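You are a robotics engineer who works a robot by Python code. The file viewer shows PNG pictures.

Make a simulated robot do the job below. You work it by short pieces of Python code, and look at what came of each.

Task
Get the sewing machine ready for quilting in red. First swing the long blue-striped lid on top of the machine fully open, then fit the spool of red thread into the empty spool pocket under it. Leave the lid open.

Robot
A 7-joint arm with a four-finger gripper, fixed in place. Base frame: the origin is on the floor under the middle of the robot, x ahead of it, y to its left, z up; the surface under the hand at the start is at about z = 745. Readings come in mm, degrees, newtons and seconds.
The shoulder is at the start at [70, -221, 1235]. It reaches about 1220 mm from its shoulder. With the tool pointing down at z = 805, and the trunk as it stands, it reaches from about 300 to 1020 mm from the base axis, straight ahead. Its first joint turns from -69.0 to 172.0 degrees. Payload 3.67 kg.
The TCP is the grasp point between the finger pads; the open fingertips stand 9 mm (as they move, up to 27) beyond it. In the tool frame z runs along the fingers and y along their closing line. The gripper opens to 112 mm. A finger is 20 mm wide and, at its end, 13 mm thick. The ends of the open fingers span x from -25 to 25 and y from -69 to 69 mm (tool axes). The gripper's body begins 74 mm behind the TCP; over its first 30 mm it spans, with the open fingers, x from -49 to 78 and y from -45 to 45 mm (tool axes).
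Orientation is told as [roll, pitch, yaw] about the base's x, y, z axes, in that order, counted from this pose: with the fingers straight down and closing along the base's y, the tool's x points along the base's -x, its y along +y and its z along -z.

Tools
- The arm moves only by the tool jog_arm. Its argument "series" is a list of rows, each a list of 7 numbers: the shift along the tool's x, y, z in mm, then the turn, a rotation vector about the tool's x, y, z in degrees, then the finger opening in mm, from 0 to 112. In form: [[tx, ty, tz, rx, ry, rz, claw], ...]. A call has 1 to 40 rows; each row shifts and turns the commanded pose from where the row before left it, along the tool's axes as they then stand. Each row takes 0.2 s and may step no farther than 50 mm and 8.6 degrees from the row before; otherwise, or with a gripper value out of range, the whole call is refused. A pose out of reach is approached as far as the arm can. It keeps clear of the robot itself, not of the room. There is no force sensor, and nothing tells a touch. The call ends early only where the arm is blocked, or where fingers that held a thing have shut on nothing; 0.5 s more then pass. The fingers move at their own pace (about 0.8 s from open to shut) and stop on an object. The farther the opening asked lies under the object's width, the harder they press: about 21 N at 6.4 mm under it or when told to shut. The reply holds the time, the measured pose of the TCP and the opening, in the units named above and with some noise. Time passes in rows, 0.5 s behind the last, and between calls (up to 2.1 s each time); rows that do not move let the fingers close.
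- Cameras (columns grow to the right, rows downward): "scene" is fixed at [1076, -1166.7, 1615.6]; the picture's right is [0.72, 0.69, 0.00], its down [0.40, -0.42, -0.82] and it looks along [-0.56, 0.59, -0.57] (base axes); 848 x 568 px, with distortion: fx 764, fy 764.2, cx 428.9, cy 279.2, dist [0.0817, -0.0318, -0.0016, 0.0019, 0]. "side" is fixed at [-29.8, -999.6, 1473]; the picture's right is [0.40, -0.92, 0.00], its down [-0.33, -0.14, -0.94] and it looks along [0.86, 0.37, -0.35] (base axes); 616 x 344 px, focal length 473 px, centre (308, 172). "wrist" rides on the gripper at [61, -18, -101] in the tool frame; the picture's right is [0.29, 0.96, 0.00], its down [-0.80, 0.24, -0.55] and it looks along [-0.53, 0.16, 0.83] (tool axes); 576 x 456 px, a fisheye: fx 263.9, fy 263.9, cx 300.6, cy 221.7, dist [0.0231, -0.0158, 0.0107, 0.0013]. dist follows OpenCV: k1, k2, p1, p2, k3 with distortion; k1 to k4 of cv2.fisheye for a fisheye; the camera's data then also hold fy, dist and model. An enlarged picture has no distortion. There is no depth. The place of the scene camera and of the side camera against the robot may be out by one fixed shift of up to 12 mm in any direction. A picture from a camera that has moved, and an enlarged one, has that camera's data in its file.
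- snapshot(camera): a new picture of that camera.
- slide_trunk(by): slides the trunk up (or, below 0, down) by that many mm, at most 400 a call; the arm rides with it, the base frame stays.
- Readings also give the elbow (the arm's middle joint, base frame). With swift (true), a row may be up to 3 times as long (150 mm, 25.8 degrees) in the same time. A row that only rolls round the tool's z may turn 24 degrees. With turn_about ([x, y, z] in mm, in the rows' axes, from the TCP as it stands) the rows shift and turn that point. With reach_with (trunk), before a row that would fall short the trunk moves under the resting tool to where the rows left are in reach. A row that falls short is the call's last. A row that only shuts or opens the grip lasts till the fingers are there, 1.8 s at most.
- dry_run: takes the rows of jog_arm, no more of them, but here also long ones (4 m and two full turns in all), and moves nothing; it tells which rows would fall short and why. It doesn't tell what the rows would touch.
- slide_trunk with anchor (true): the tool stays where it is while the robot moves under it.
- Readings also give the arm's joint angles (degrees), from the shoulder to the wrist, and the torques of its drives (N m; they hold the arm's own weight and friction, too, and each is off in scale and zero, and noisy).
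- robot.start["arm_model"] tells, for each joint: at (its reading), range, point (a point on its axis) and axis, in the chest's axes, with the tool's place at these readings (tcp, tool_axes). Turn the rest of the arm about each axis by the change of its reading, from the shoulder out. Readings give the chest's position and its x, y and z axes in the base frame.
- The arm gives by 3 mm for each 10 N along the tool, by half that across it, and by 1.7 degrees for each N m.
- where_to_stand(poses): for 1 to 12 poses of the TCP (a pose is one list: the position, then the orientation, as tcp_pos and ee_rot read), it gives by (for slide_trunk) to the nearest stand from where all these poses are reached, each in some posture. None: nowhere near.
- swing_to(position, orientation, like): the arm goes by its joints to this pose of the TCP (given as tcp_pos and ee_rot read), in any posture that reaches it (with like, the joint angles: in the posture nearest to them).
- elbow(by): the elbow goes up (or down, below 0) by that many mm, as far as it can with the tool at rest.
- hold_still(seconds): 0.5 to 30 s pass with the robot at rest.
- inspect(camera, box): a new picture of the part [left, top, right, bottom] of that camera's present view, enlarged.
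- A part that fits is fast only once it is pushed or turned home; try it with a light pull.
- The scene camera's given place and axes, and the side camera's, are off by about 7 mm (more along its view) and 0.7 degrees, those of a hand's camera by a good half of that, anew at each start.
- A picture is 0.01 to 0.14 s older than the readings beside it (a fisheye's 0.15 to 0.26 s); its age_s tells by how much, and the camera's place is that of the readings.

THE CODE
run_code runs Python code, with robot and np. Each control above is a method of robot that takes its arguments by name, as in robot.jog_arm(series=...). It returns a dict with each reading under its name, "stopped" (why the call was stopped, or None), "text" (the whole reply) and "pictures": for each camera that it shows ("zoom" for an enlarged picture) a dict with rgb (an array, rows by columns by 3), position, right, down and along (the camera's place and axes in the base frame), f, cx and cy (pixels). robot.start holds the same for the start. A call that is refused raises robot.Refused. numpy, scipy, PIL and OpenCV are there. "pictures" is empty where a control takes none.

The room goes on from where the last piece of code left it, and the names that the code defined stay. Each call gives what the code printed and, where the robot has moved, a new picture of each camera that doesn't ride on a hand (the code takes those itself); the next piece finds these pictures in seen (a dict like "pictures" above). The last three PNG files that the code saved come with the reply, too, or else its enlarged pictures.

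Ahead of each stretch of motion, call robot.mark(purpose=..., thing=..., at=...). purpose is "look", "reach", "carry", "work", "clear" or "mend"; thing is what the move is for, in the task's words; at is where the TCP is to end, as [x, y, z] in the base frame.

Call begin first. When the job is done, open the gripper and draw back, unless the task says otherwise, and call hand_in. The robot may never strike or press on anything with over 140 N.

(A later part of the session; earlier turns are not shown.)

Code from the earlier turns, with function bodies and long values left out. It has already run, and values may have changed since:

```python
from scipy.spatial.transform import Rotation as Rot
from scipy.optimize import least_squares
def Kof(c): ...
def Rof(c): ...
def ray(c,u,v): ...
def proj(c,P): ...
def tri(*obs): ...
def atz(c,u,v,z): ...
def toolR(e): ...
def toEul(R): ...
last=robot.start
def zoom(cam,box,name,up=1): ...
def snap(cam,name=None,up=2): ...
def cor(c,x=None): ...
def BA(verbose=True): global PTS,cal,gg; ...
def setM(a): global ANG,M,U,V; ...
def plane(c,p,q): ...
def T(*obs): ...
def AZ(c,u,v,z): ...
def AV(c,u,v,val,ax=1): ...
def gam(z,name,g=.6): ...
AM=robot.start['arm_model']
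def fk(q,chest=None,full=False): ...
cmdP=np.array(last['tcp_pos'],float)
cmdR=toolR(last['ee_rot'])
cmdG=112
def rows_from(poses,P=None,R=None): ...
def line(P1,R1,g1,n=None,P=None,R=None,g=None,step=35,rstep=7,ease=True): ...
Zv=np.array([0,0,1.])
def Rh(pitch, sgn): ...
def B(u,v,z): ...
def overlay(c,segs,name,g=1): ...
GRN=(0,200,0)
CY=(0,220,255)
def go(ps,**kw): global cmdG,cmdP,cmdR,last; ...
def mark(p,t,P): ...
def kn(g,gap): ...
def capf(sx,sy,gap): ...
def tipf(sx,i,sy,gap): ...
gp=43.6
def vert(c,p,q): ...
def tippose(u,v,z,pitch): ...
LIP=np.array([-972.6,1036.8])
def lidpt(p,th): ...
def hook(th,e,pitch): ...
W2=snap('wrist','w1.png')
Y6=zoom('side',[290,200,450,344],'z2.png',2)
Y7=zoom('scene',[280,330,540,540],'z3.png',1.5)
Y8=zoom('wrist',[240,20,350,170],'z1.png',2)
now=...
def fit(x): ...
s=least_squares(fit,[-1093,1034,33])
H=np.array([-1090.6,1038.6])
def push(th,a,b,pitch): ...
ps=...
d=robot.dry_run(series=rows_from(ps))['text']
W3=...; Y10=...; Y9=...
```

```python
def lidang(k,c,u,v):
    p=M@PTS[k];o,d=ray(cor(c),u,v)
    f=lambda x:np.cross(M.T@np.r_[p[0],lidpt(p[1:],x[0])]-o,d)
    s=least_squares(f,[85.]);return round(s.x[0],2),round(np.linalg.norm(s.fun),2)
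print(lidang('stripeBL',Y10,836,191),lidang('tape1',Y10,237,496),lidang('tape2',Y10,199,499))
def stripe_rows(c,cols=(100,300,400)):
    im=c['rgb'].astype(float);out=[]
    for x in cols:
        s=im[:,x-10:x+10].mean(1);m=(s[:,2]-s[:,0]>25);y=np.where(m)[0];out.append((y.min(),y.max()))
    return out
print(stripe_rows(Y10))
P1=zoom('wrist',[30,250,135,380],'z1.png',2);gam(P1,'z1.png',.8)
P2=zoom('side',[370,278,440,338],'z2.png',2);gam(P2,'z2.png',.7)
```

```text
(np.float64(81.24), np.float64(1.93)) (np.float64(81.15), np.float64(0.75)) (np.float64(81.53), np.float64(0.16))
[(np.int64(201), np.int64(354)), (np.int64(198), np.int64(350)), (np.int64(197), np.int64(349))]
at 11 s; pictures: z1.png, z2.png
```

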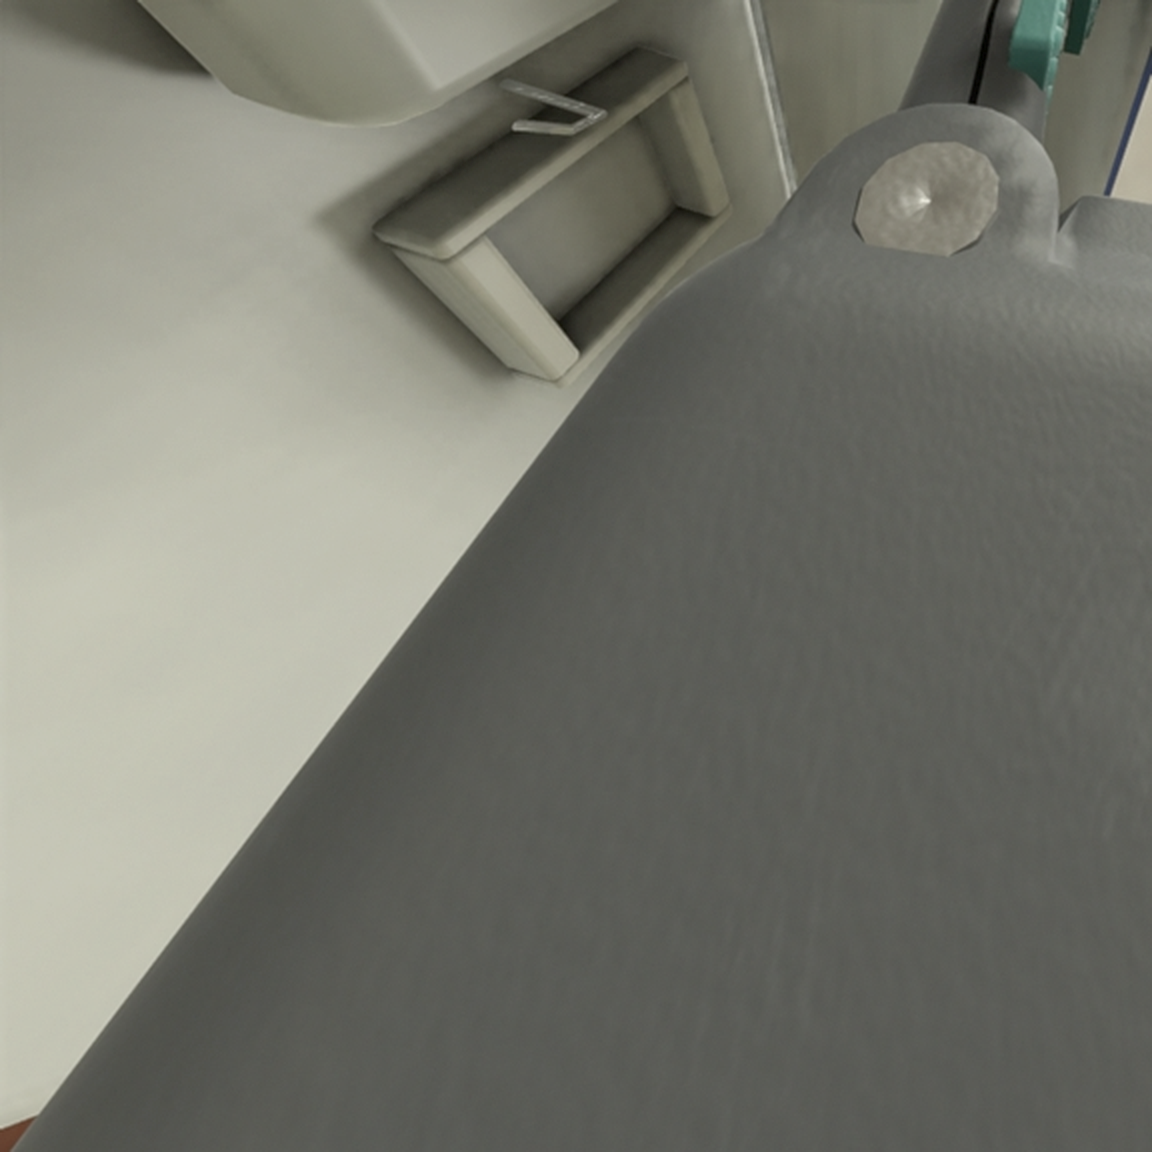

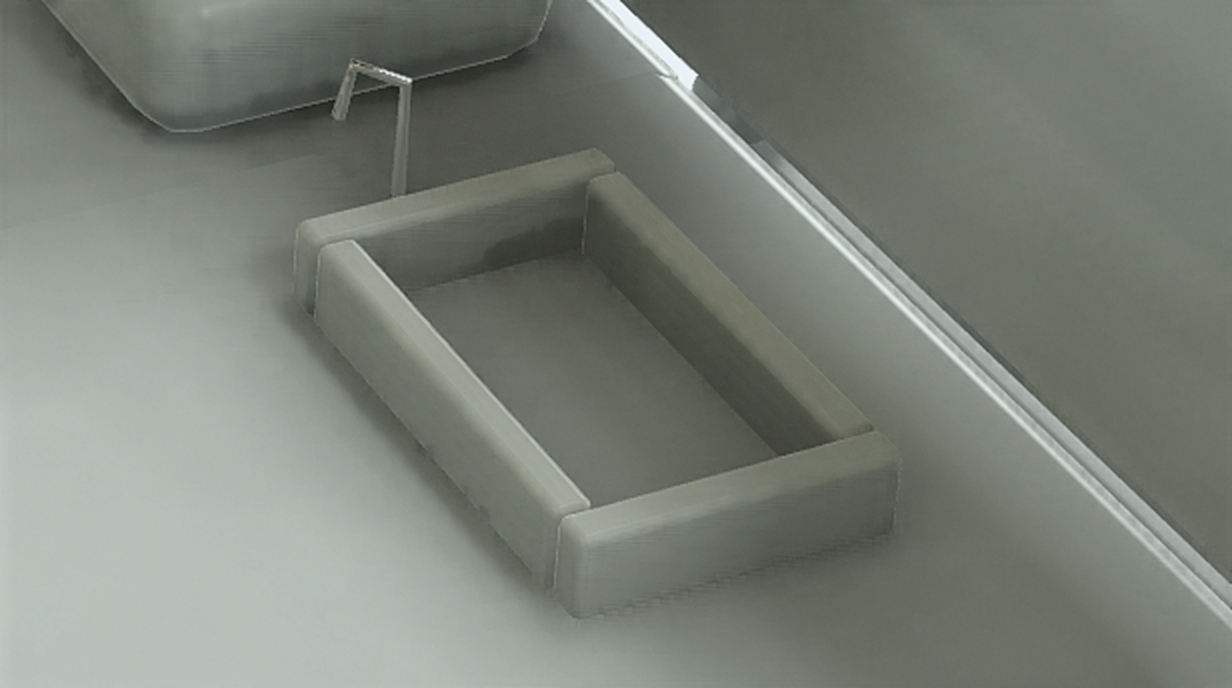

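```python
Y11=zoom('wrist',[240,40,360,190],'z1.png',2); gam(Y11,'z1.png',.7)
Y12=zoom('side',[355,170,435,240],'z2.png',2); gam(Y12,'z2.png',.6)
print('inner FL top',T((P1,484,236),(P2,357,240)))
print('inner FR top',T((P1,579,355),(P2,590,504)))
print('inner BR top',T((P1,713,217),(P2,838,438)))
print('outer BR top',T((P1,728,205),(P2,874,428)))
print('outer FL top',T((P1,444,258),(P2,299,224)))
print('outer BL top',T((P1,687,64),(P2,598,149)))
print('outer FL bot',T((P1,374,231),(P2,294,296)))
print('wire top',T((P1,603,114),(P2,408,80)),T((P1,572,130),(P2,355,63)),T((P1,514,126),(P2,338,120)))
print('slots',T((W3,180,353),(Y9,367,292)),T((W3,176,138),(Y9,300,226)))
```

```text
inner FL top (array([ -191.2 , -1022.57,  1044.12]), [0.4, 0.4])
inner FR top (array([ -249.55, -1022.28,  1043.92]), [0.5, 0.5])
inner BR top (array([ -249.76, -1058.66,  1043.81]), [0.3, 0.3])
outer BR top (array([ -250.48, -1063.32,  1044.37]), [0.1, 0.1])
outer FL top (array([ -186.9 , -1016.49,  1045.64]), [0.8, 0.8])
outer BL top (array([ -185.59, -1063.77,  1044.77]), [0.5, 0.5])
outer FL bot (array([ -185.84, -1016.9 ,  1033.11]), [0.6, 0.6])
wire top (array([ -172.15, -1041.  ,  1052.94]), [0.4, 0.4]) (array([ -168.25, -1034.85,  1054.8 ]), [0.5, 0.5]) (array([ -168.56, -1032.57,  1046.28]), [0.5, 0.5])
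slots (array([ -109.16, -1060.16,  1056.91]), [0.7, 0.7]) (array([  -59.45, -1059.67,  1057.75]), [0.9, 0.9])
at 11 s; pictures: z1.png, z2.png
```

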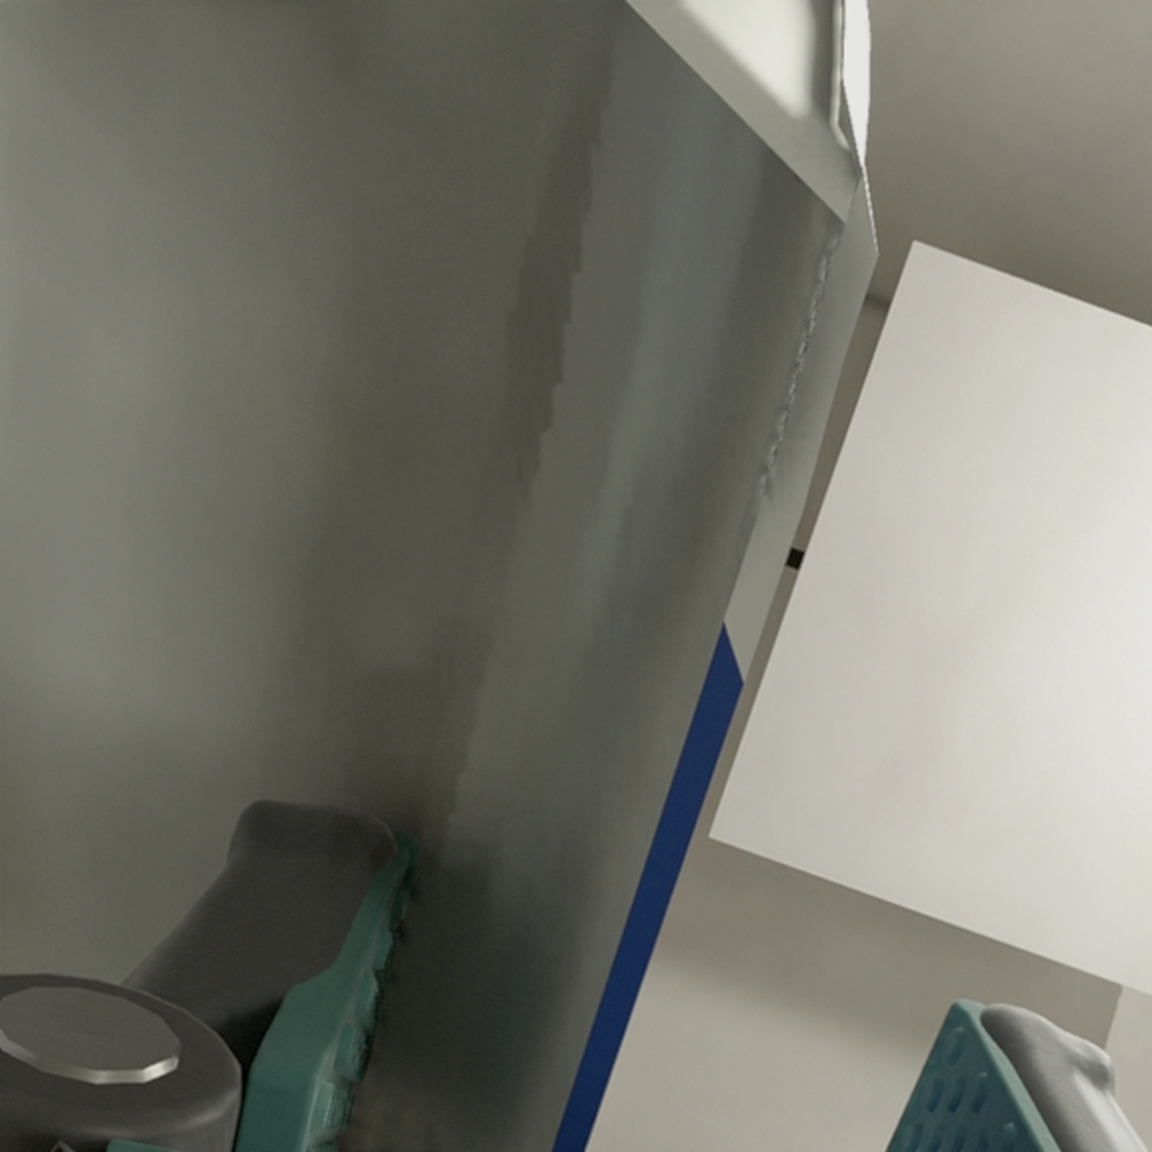

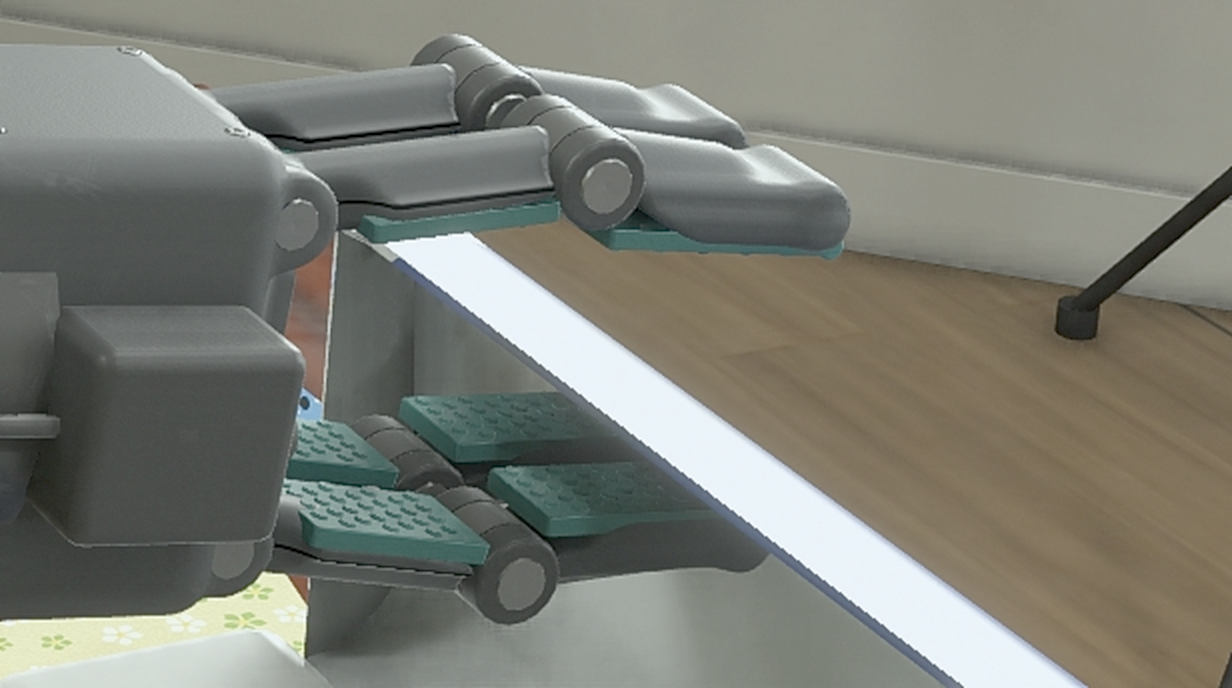

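```python
s3=T((Y11,743,684),(Y10,836,191),(Y12,397,256));print(s3)
print('pairs',T((Y11,743,684),(Y10,836,191)),T((Y11,743,684),(Y12,397,256)))
s2=T((Y8,558,697),(Y6,432,140),(Y7,686,188));print(s2)
pts=np.array([(M@PTS['stripeBL'])[1:],s2[0][1:],s3[0][1:]])
c=least_squares(lambda x:np.linalg.norm(pts-x[:2],axis=1)-x[2],[-1090,1038,118]).x;print(c,np.degrees(np.arctan2(*(pts-c[:2]).T[::-1])))
# fingers as seen
Rr=toolR(last['ee_rot']);tp=np.array(last['tcp_pos'])
for c_,uv,f in [(Y12,(607,187),capf(-1,1,gp)),(Y12,(521,583),capf(-1,-1,gp)),(Y10,(732,235),tipf(1,9,1,gp)),(Y10,(506,237),tipf(-1,9,1,gp))]:
    Pw=tp+Rr@f(gg);o,d=ray(cor(c_),*uv);e=(o+d*((Pw-o)@d))-Pw;print(M@Pw,M@e)
```

```text
(array([  -60.26, -1071.1 ,  1154.94]), [0.9, 0.5, 1.0])
pairs (array([  -60.38, -1070.23,  1154.11]), [0.4, 0.4]) (array([  -59.85, -1071.27,  1154.84]), [0.9, 0.9])
(array([ -60.51, -993.55, 1105.01]), [1.1, 1.1, 0.7])
[-1091.75  1037.68   119.06] [-0.41 34.43 80.01]
[ -136.17 -1065.95  1198.41] [1.04 1.06 0.73]
[ -136.43 -1054.9   1129.39] [1.38 0.83 1.42]
[  -84.48 -1112.66  1178.56] [0.28 0.97 1.02]
[ -134.45 -1112.75  1178.74] [0.59 1.15 1.13]
at 11 s; pictures: none, as the robot has not moved
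```

```python
def lid_angle(c=None):
    c=c or zoom('scene',[200,350,540,568],'tmp.jpg',1.5)
    im=c['rgb'].astype(float);k=cor(c);out=[]
    for x in (300,400):
        s=im[:,x-15:x+15].mean(1);b=s[:,2]-s[:,0];y=np.where(b>20)[0];y0=y.min()
        y0=y0-(b[y0]-20)/(b[y0]-b[y0-1])
        o,d=ray(k,x,y0);o=M@o;d=M@d;n=np.array([-d[2],d[1]]);n/=np.linalg.norm(n)
        out.append(least_squares(lambda t:n@(lidpt(LIP,t[0])-o[1:]),[95.]).x[0])
    return float(np.mean(out))
a0=lid_angle();print('start',a0)
th=85;pit=9;log=[]
mark('work','blue-striped lid',push(110,93,24,24)[0])
import io,contextlib
for i in range(8):
    ps=[push(th+2.5,93,24,pit+1.5),push(th+5,93,24,pit+3)]
    with contextlib.redirect_stdout(io.StringIO()): r=go(ps)
    th+=5;pit+=3
    a=lid_angle();err=cmdR.T@(np.array(r['tcp_pos'])-cmdP)
    print(th,'lid',round(a,2),'d',round(a-a0,2),'err',err,r['joint torques'],r['finger_gap'],r['stopped'])
    if a-a0<4.3 or a-a0>7 or err[2]<-2.5 or r['stopped']: break
    a0=a
Y13=zoom('side',[330,170,560,344],'z2.png',2)
```

```text
start 81.16882933144004
90 lid 86.28 d 5.11 err [-1.51 -0.05 -2.03] [31.1, -31.53, 6.99, -13.31, -0.62, 1.89, 0.24] 43.4 None
95 lid 91.09 d 4.82 err [-1.03 -0.37  0.01] [31.6, -31.21, 6.91, -14.58, -0.5, 1.84, 0.25] 43.4 None
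100 lid 96.11 d 5.02 err [-0.76  0.65 -0.83] [33.89, -33.15, 6.42, -14.19, -0.73, 2.01, 0.23] 43.4 None
105 lid 100.82 d 4.7 err [ 0.85  0.12 -2.09] [33.2, -31.99, 5.6, -14.83, -0.47, 2.06, 0.22] 43.4 None
110 lid 100.82 d 0.01 err [ 0.07 -0.44 -9.49] [33.89, -32.57, 6.16, -22.27, -0.72, 3.26, 0.24] 45.4 None
at 16 s; pictures: scene, side, z2.png
```

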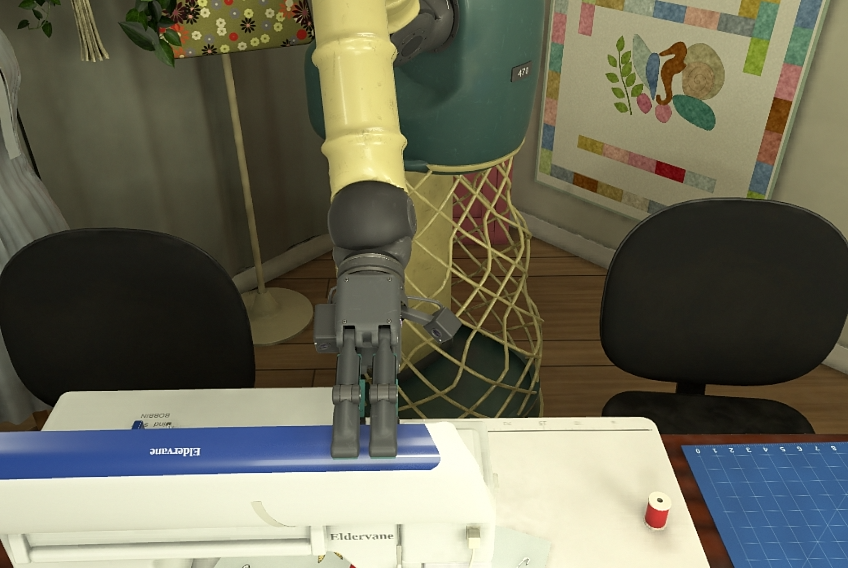

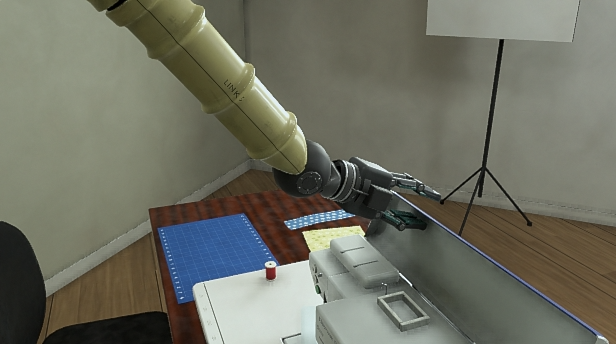

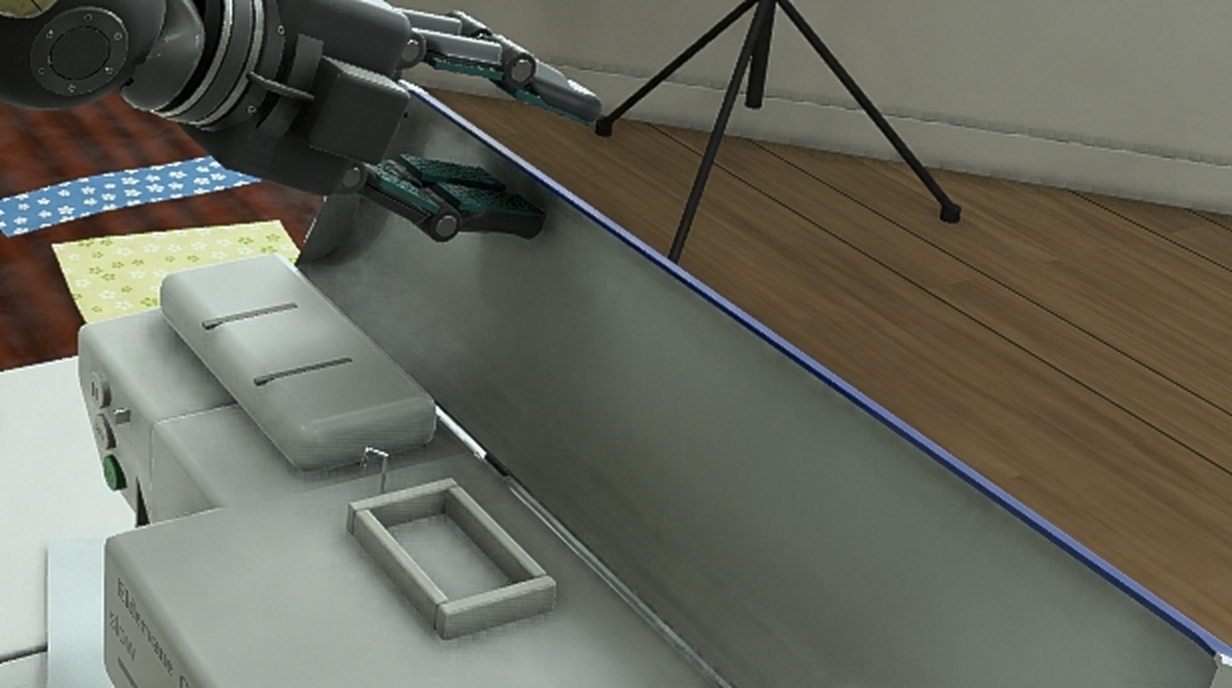

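```python
S1=zoom('scene',[625,480,690,540],'z1.png',1.5)
S2=zoom('side',[250,252,292,288],'z2.png',2)
def Rp(head,pitch):  # camera side up; heading from -V toward +U
    h=-V*np.cos(np.radians(head))+U*np.sin(np.radians(head));a=np.radians(pitch)
    z=h*np.cos(a)-Zv*np.sin(a);x=h*np.sin(a)+Zv*np.cos(a);return np.array([x,np.cross(z,x),z]).T
SP=M@PTS['spool']
for head in (-15,0,15,30):
  for pitch in (15,):
    R=Rp(head,pitch);Pg=B(SP[0],SP[1],841.5+30)-R[:,2]*22
    a=line(cmdP-cmdR[:,2]*70,cmdR,44,n=3)
    b=line(B(150,-900,1120),Rp(head,25),60,P=a[-1][0],R=a[-1][1],g=44)
    c=line(Pg,R,60,P=b[-1][0],R=b[-1][1],g=60)
    d=robot.dry_run(series=rows_from(a+b+c));print(head,pitch,len(a+b+c),d['text'],[k for k in d])
```

```text
-15 15 27 every row is in reach ['stopped', 'text', 'every row is in reach', 'pictures']
0 15 26 every row is in reach ['stopped', 'text', 'every row is in reach', 'pictures']
15 15 26 every row is in reach ['stopped', 'text', 'every row is in reach', 'pictures']
30 15 25 every row is in reach ['stopped', 'text', 'every row is in reach', 'pictures']
at 16 s; pictures: scene, side, z1.png, z2.png
```

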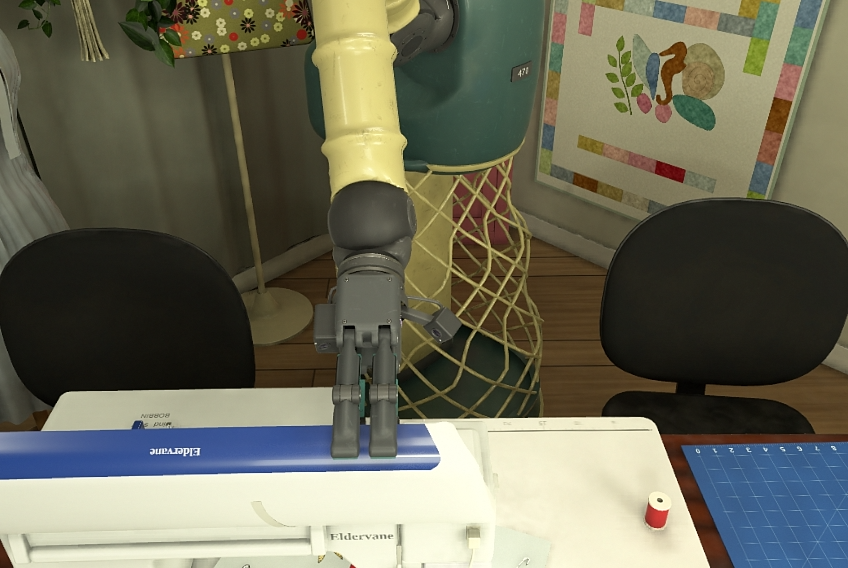

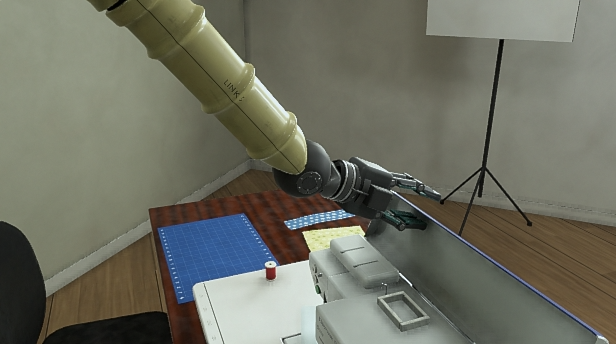

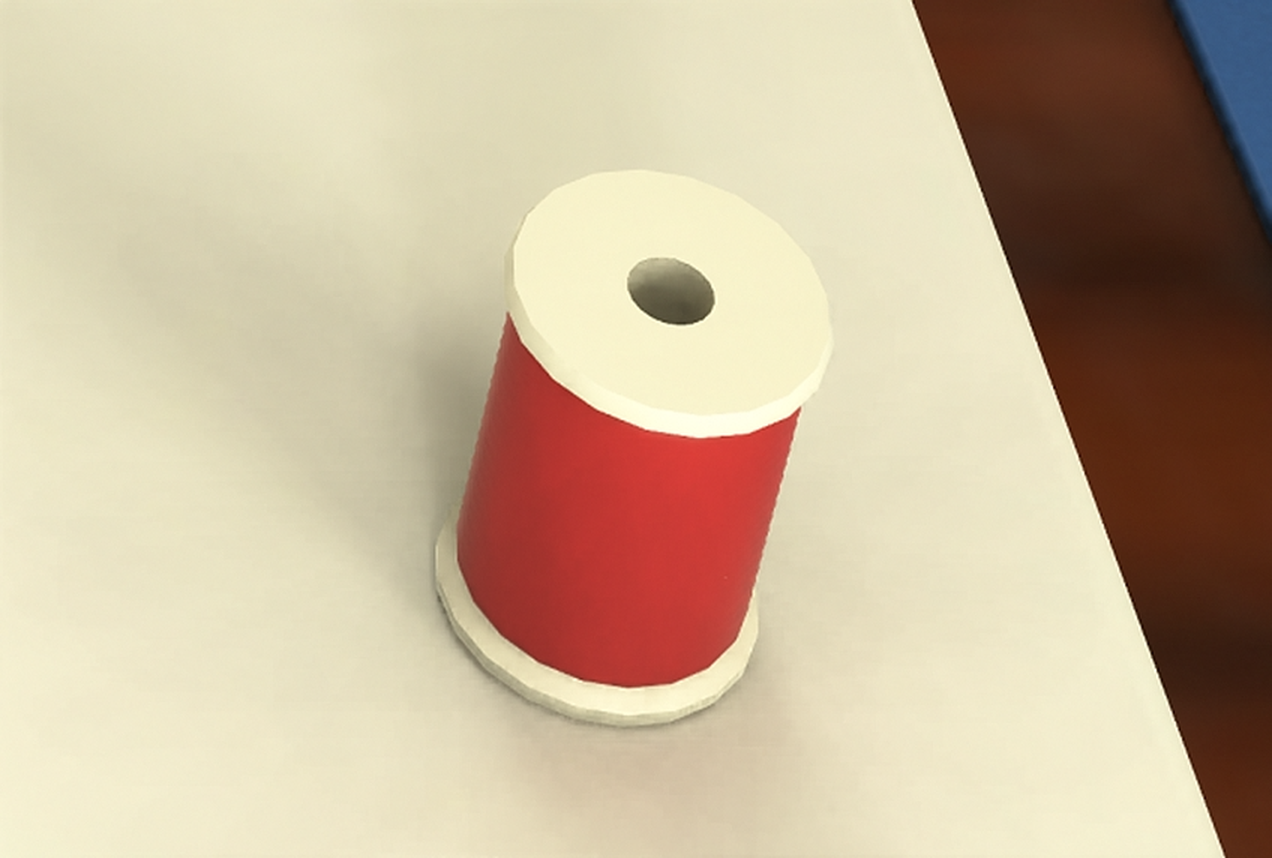

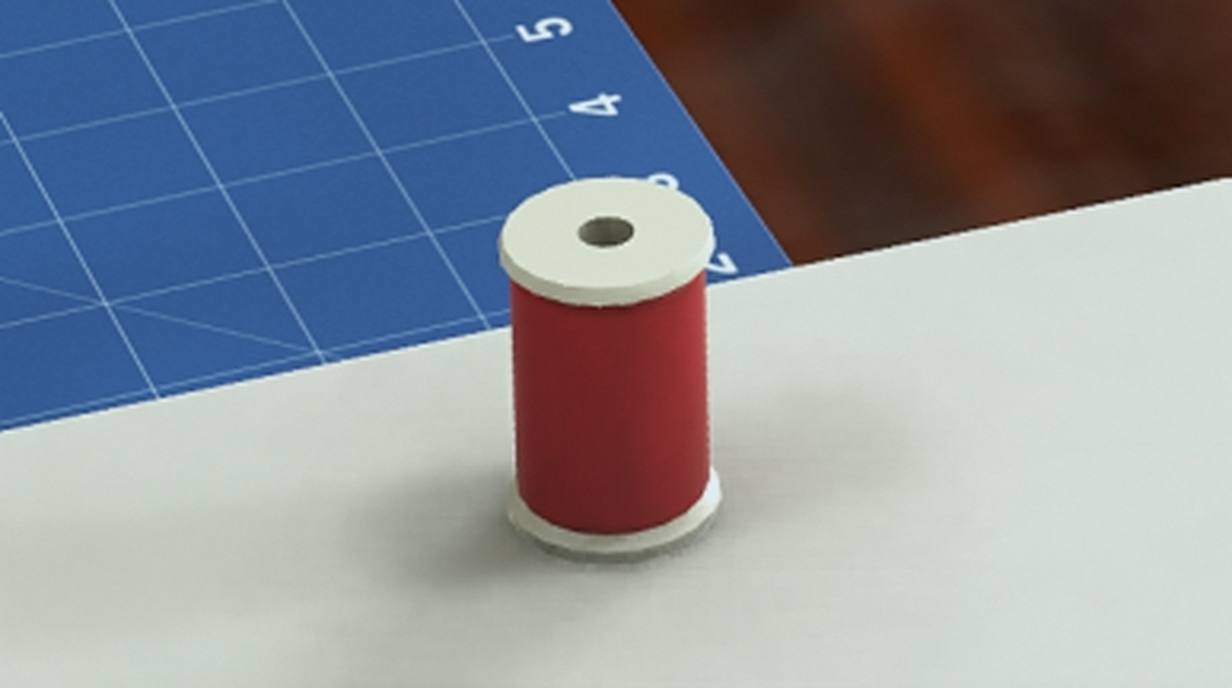

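```python
sp,_=T((S1,671,291),(S2,606,232));print(sp,_)
def circ(c,r,z): return [(c[0]+r*np.cos(a),c[1]+r*np.sin(a),z) for a in np.linspace(0,2*np.pi,33)]
sg=[(GRN,circ(sp,14,sp[2])),(CY,circ(sp,14,sp[2]-42))]
overlay(S1,sg,'z1.png');overlay(S2,sg,'z2.png')
rng=np.array(AM['range'])
def ik(P,R,q0,w=.02):
    def f(q):
        p,r=fk(q);return np.r_[p-P,Rot.from_matrix(r.T@R).as_rotvec(degrees=True)*5,w*(q-q0)]
    s=least_squares(f,np.clip(q0,rng[:,0]+.1,rng[:,1]-.1),bounds=(rng[:,0],rng[:,1]));return s.x,np.linalg.norm(s.fun[:6])
for head in (-40,-30,-15,0,15,30):
    R=Rp(head,14);Pg=B(SP[0],SP[1],841.5+30)-R[:,2]*22
    a=line(cmdP-cmdR[:,2]*70,cmdR,44,n=3)
    b=line(B(150,-900,1120),Rp(head,25),60,P=a[-1][0],R=a[-1][1],g=44)
    c=line(Pg,R,60,P=b[-1][0],R=b[-1][1],g=60)
    q=np.array(last['joint angles'])
    for p,r,g in a+b+c: q,e=ik(p,r,q)
    print(head,q,round(e,1),'elbow',M@fk(q,full=True)[2][3])
```

```text
[ 222.1  -966.71  881.45] [0.1, 0.1]
-40 [105.46  14.42  10.73  79.97  75.95  82.96 151.44] 0.0 elbow [ 156.23 -643.43 1335.36]
-30 [107.41  17.3   11.45  86.86  64.09  80.97 154.17] 0.0 elbow [ 131.56 -653.75 1350.36]
-15 [109.4   23.7   12.93  95.33  44.37  79.76 155.79] 0.0 elbow [  77.61 -675.82 1361.  ]
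0 [110.38  32.83  15.16 101.33  23.13  78.09 153.06] 0.0 elbow [  -0.04 -700.49 1356.28]
15 [110.43  44.14  18.57 104.54   1.82  71.92 146.92] 0.0 elbow [ -97.1  -716.26 1336.  ]
30 [109.11  55.97  23.94 104.73 -18.06  59.09 141.47] 0.0 elbow [-196.55 -713.97 1303.16]
at 16 s; pictures: z1.png, z2.png
```

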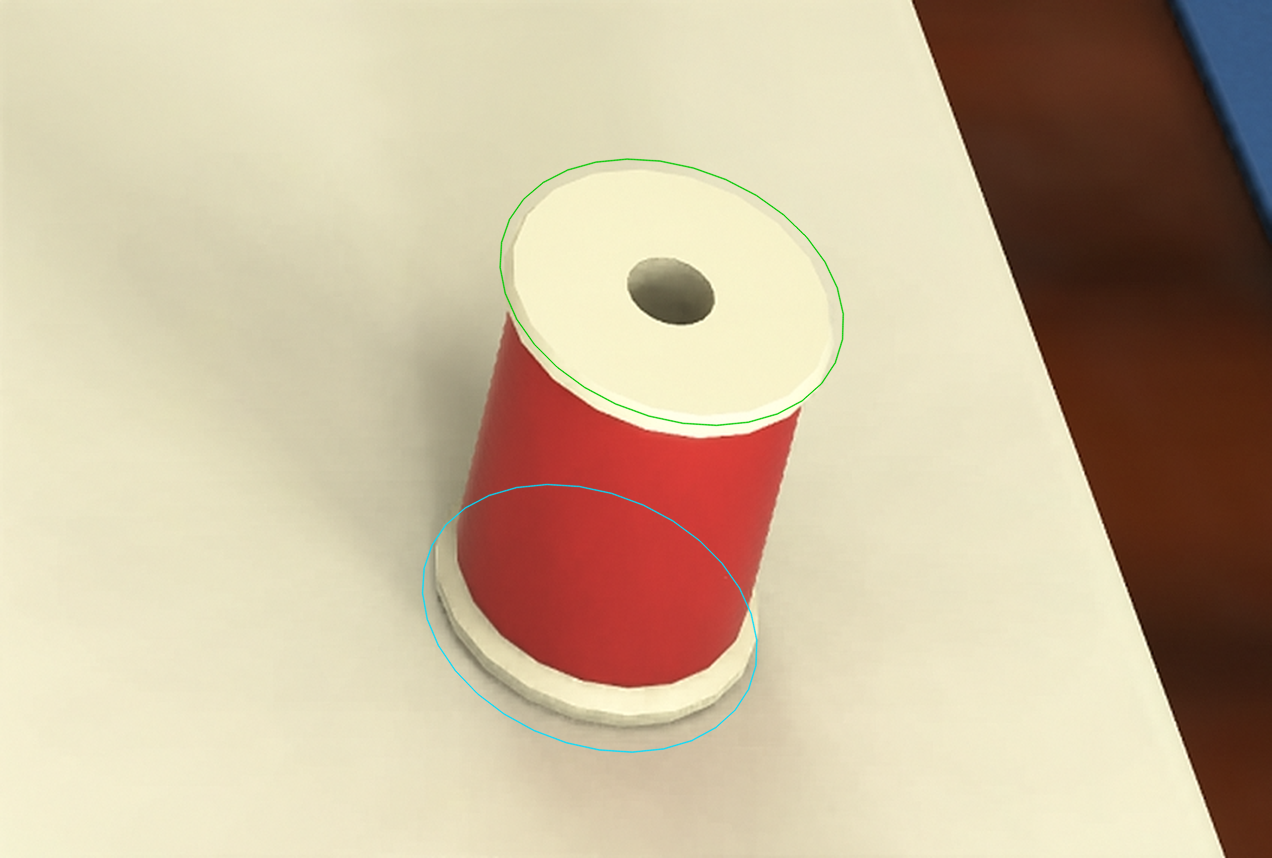

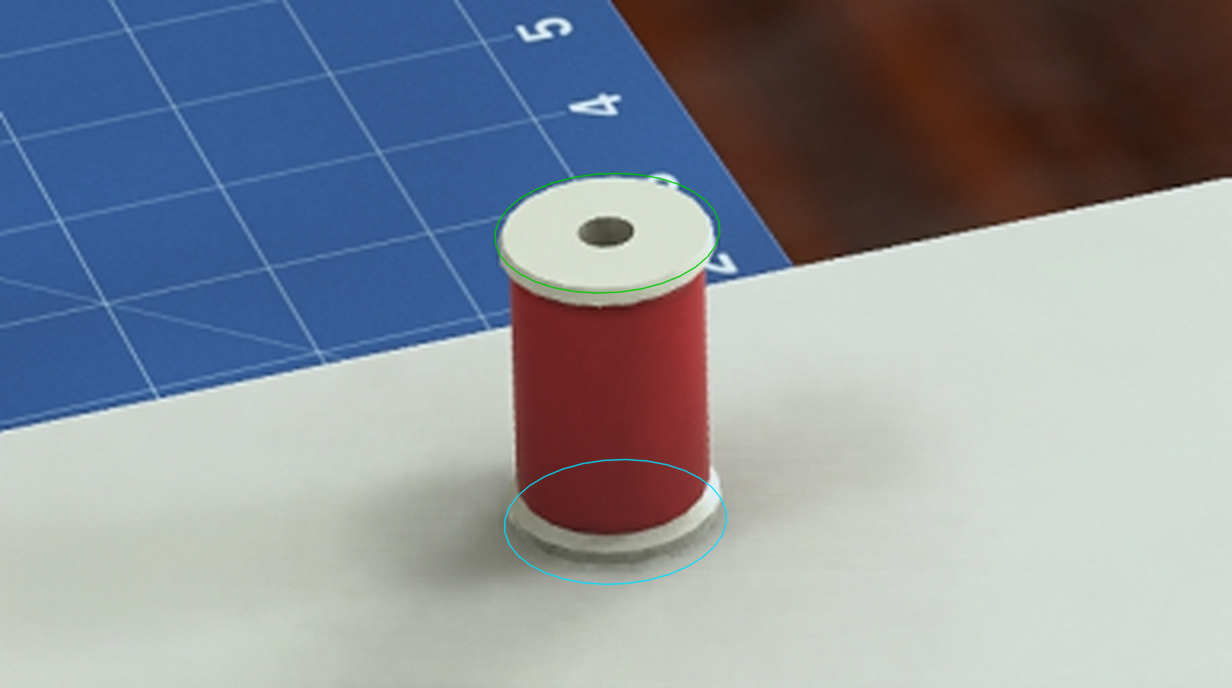

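```python
from scipy.interpolate import CubicSpline,PchipInterpolator
def curve(wps,R1,g1,n,r0=0.,r1=1.,P=None,R=None,g=None):
    P=cmdP if P is None else P;R=cmdR if R is None else R;g=cmdG if g is None else g
    W=np.array([P]+list(wps));t=np.r_[0,np.cumsum(np.linalg.norm(np.diff(W,axis=0),axis=1))];t/=t[-1]
    cs=CubicSpline(t,W,bc_type='natural');w=np.ones(n);w[0]=.5;w[-1]=.35;w[-2]=.7;s=np.cumsum(w)/w.sum()
    rv=Rot.from_matrix(R.T@R1).as_rotvec();out=[]
    for a in s:
        b=float(np.clip((a-r0)/(r1-r0),0,1));out.append((cs(a),R@Rot.from_rotvec(rv*b).as_matrix(),g+(g1-g)*b))
    return out
def hull(g):
    pts=[]
    def box(x,y,z):
        for a in np.linspace(*x,5):
            for b in np.linspace(*y,4):
                for c in np.linspace(*z,5): pts.append((a,b,c))
    for s in (1,-1):
        box((-25,25),(s*g/2,s*(g/2+13)),(-15,27));box((-27,27),(s*g/2,s*(g/2+23)),(-74,-12))
    box((-30,30),(-45,45),(-140,-70));box((-49,-25),(-20,20),(-130,-78));box((45,82),(-40,0),(-130,-80));box((-40,40),(-40,40),(-180,-140));box((-55,55),(-55,55),(-275,-180))
    return np.array(pts)
OB={'body':((-470,15),(-1095,-968),(900,1032)),'hump':((-160,5),(-1082,-1008),(1030,1059)),'box':((-465,-148),(-980,-905),(900,1032)),'lid':((-465,10),(-1145,-1105),(1030,1157)),'ext':((-345,272),(-1250,-780),(745,841.5)),'wire':((-174,-166),(-1043,-1031),(1030,1056))}
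def clear(ps,skip=0):
    res={}
    for i,(p,r,g) in enumerate(ps):
        if i<skip: continue
        X=(hull(g)@r.T+p)@M.T
        for k,b in OB.items():
            b=np.array(b);d=np.linalg.norm(np.maximum(np.maximum(b[:,0]-X,X-b[:,1]),0),axis=1).min()
            if k not in res or d<res[k][0]: res[k]=(round(float(d),1),i)
    rw=np.array(rows_from(ps));print(res,'max step',np.linalg.norm(rw[:,:3],axis=1).max(),np.linalg.norm(rw[:,3:6],axis=1).max())
Rg=Rp(10,15);D0_=5.5;H0=29
Pg=B(sp[0],sp[1],841.5+H0)-Rg[:,2]*(26.6-D0_)
Ppre=Pg-Rg[:,2]*48+Zv*5
pa=line(cmdP-cmdR[:,2]*50,cmdR,44,n=3,ease=False)
pb=curve([B(-55,-1015,1172),B(90,-935,1095),B(185,-893,965),Ppre],Rg,56,16,0.02,.93,P=pa[-1][0],R=pa[-1][1],g=44)
for p in pa+pb: print((M@p[0]).round(0),end=' ')
print();clear(pa+pb+[(Pg,Rg,56)],3)
print(robot.dry_run(series=rows_from(pa+pb+[(Pg,Rg,56)]))['text'])
```

```text
[ -110. -1115.  1156.] [ -110. -1099.  1162.] [ -110. -1084.  1169.] [ -100. -1069.  1171.] [  -78. -1041.  1173.] [  -55. -1015.  1172.] [ -29. -994. 1166.] [  -1. -977. 1155.] [  28. -962. 1139.] [  58. -949. 1121.] [  85. -937. 1099.] [ 111. -925. 1075.] [ 134. -913. 1050.] [ 154. -903. 1022.] [ 172. -895.  993.] [ 187. -893.  961.] [ 199. -895.  929.] [ 207. -899.  905.] [ 211. -901.  893.] 
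{'body': (57.9, 8), 'hump': (50.2, 7), 'box': (116.4, 4), 'lid': (19.9, 3), 'ext': (3.3, 19), 'wire': (87.8, 3)} max step 49.530123577972375 6.602845651799969
every row is in reach
at 16 s; pictures: scene, side
```

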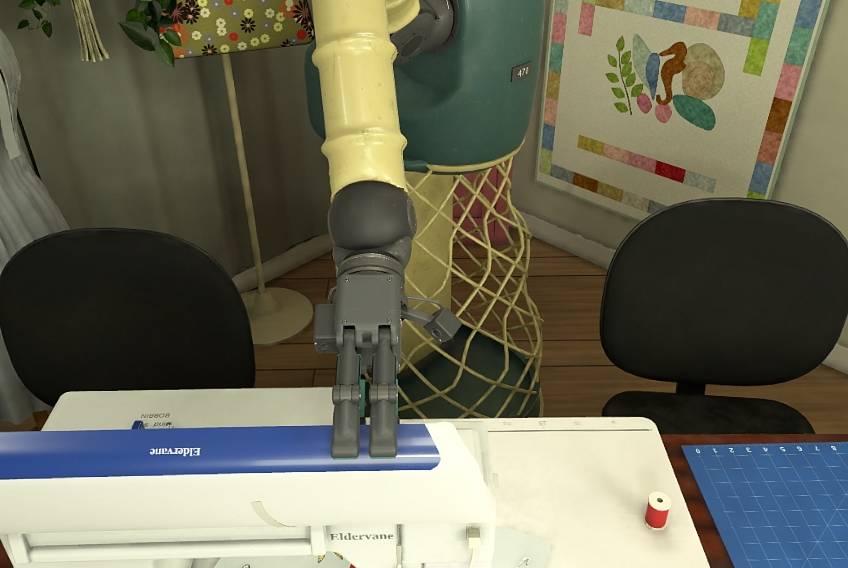

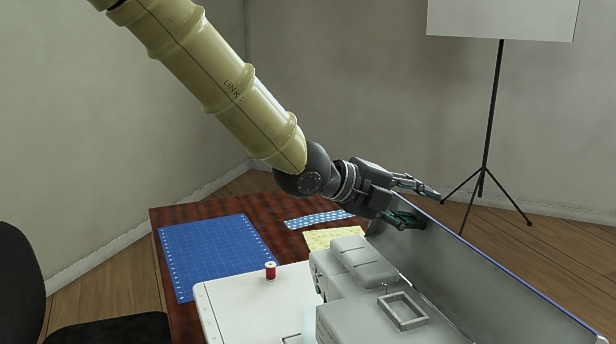

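```python
mark('clear','blue-striped lid',pa[-1][0]);r=go(pa)
la=lid_angle();print('lid',la)
P3=zoom('wrist',[60,250,190,390],'z3.png',2)
if not r['stopped'] and la>99:
    mark('reach','spool of red thread',Ppre);go(pb)
    W4=snap('wrist','w1.png')
    S3=zoom('side',[130,200,310,330],'z2.png',2)
    print('lid',lid_angle())
```

```text
t: 16.8
tcp_pos: [690.2, -844.5, 1169.0]
ee_rot: [65.9, 0.0, -135.0]
finger_gap: 43.4
joint angles: [154.6, 31.0, -34.9, 103.7, 7.0, 28.7, 76.7]
joint torques: [30.46, -30.98, 6.1, -14.97, -0.46, 1.77, 0.35]
elbow: [284.1, -506.0, 1612.6]
joints allow a turn about the tool's z of: [140.0, -360.0]
trunk travel left (down, up): [-683.0, 157.0]
chest position: [0.9, -2.7, 1236.2]
chest axes: [[1.0, 0.0001, -0.0001], [-0.0001, 1.0, 0.0012], [0.0001, -0.0012, 1.0]]
meas uvz [ -111. -1085.  1169.] cmd [ -110.   -1084.1   1169.18] rot err [ 0.1  -0.09  0.04]
lid 100.7965999124124
t: 20.4
tcp_pos: [784.5, -488.9, 892.5]
ee_rot: [0.0, 74.8, 145.2]
finger_gap: 54.8
joint angles: [111.5, 45.8, 21.8, 111.2, 7.5, 79.5, 143.1]
joint torques: [42.8, -10.03, 13.81, -2.76, -1.5, 1.75, 0.31]
elbow: [428.6, -583.4, 1338.8]
joints allow a turn about the tool's z of: [50.0, -200.0]
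trunk travel left (down, up): [-683.0, 157.0]
chest position: [0.8, -0.8, 1235.5]
chest axes: [[1.0, -0.0001, -0.0004], [0.0001, 1.0, 0.0009], [0.0004, -0.0009, 1.0]]
meas uvz [ 207.45 -900.79  892.5 ] cmd [ 210.51 -900.98  893.38] rot err [ 0.1  -0.2  -0.03]
lid 100.79486354156955
at 20 s; pictures: scene, side, z3.png, w1.png, z2.png
```

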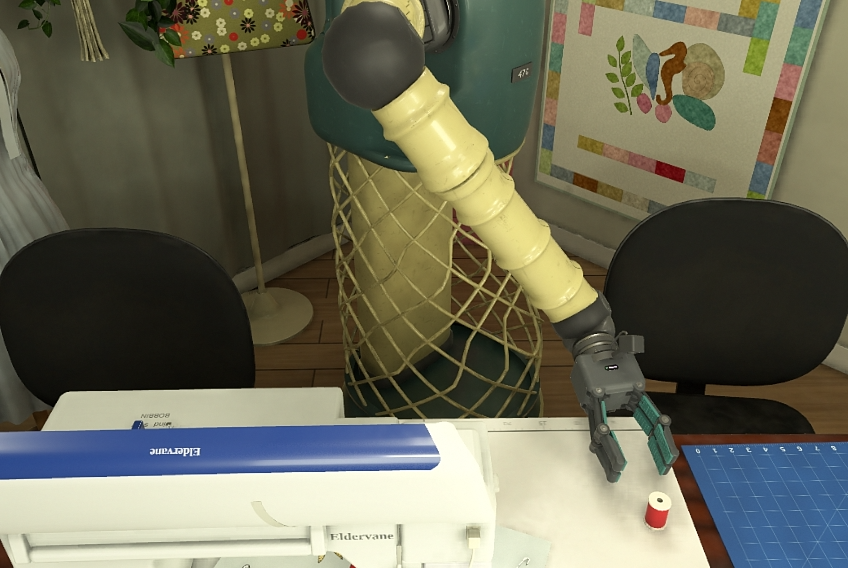

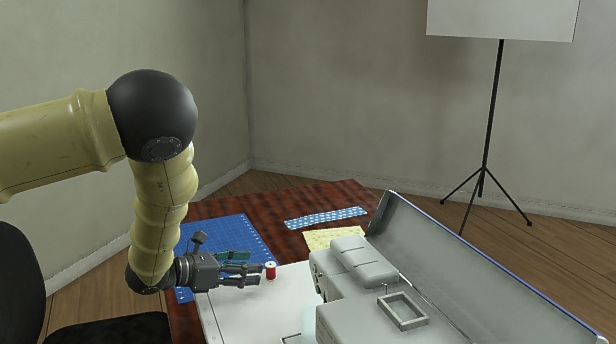

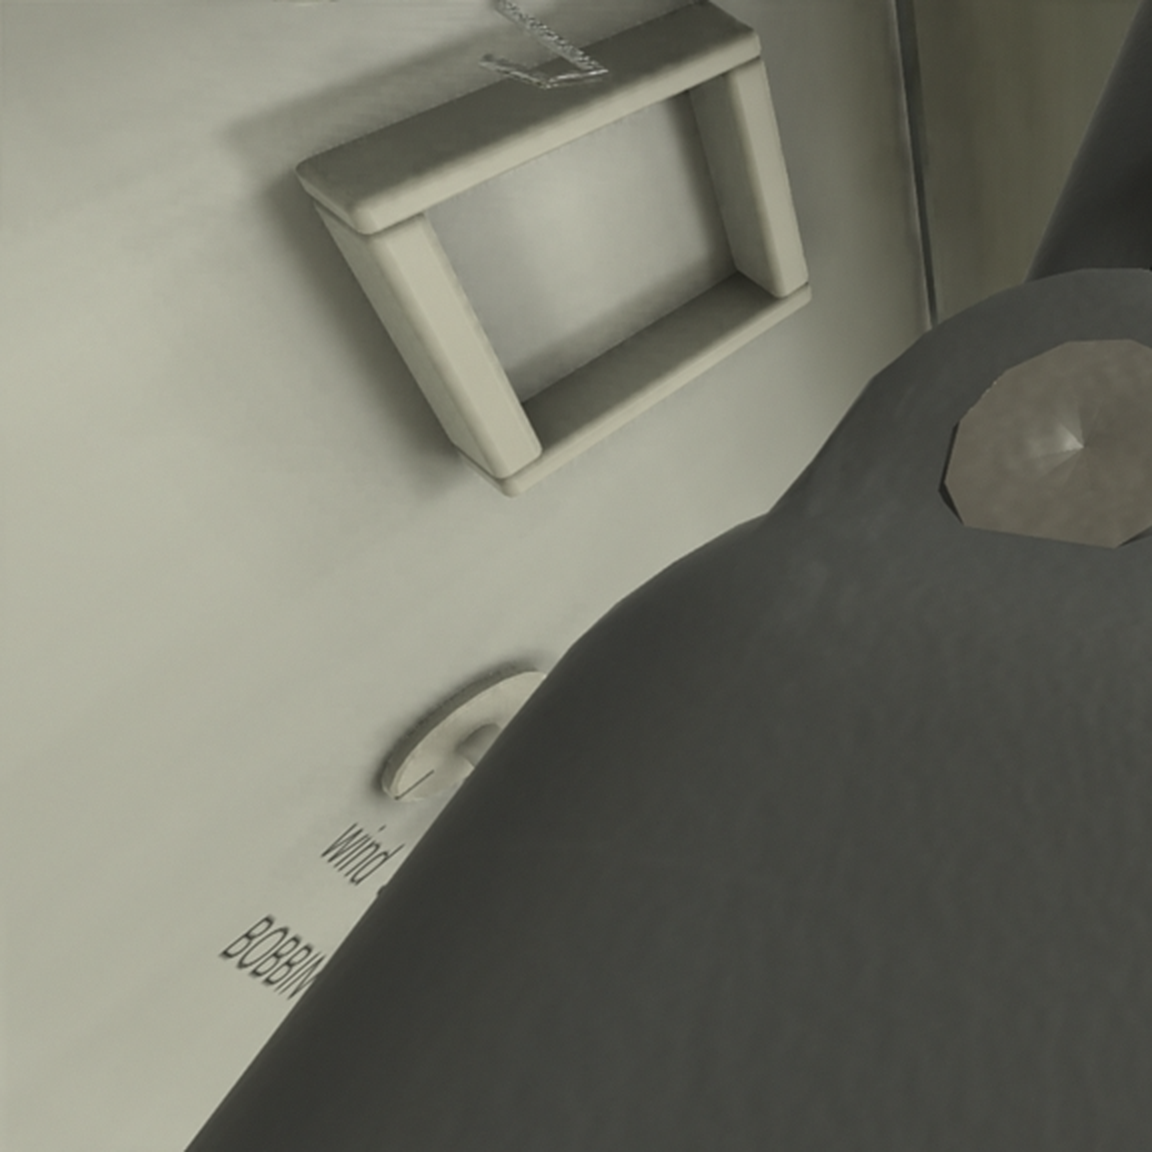

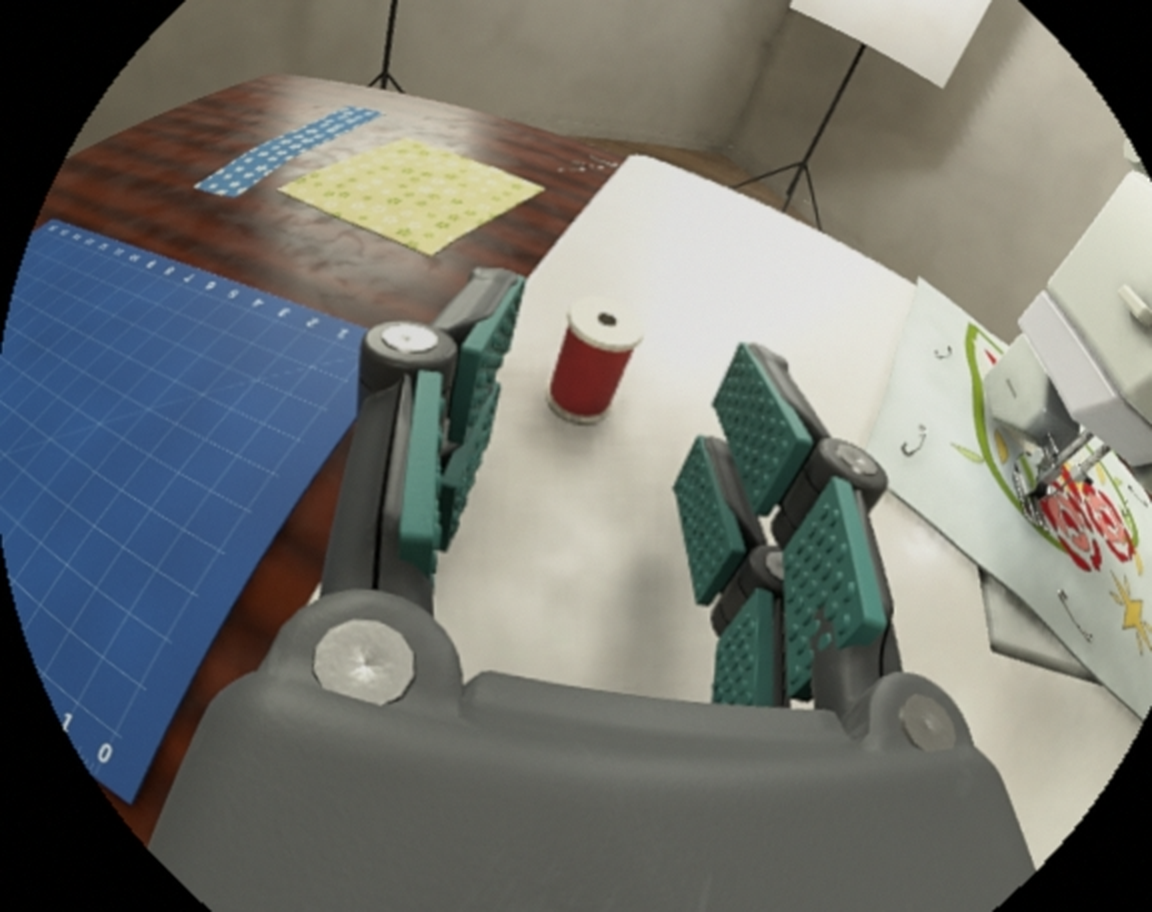

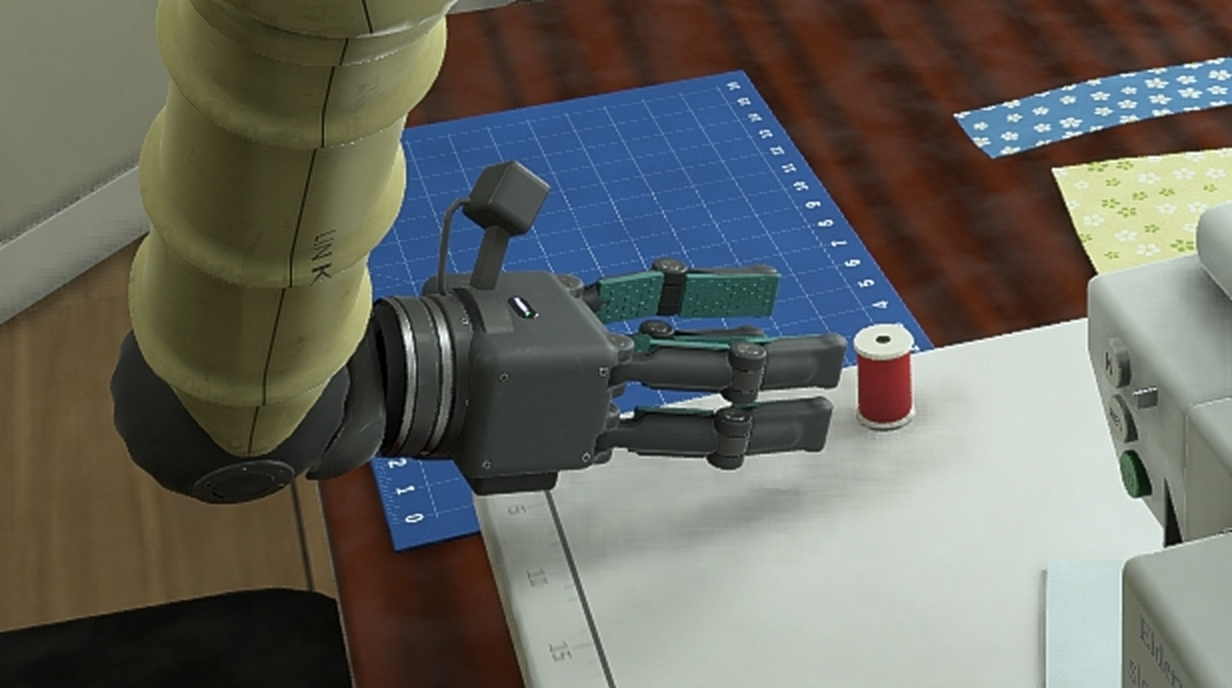

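```python
S4=zoom('scene',[575,405,700,535],'z1.png',1.5)
S5=zoom('side',[215,240,295,295],'z2.png',2)
S6=zoom('wrist',[220,120,390,270],'z3.png',2)
print(S6['position']-S6['R']@np.array([61,-18,-101]),last['tcp_pos'])
```

```text
[ 786.63 -489.28  893.75] [784.5, -488.9, 892.5]
at 20 s; pictures: z1.png, z2.png, z3.png
```

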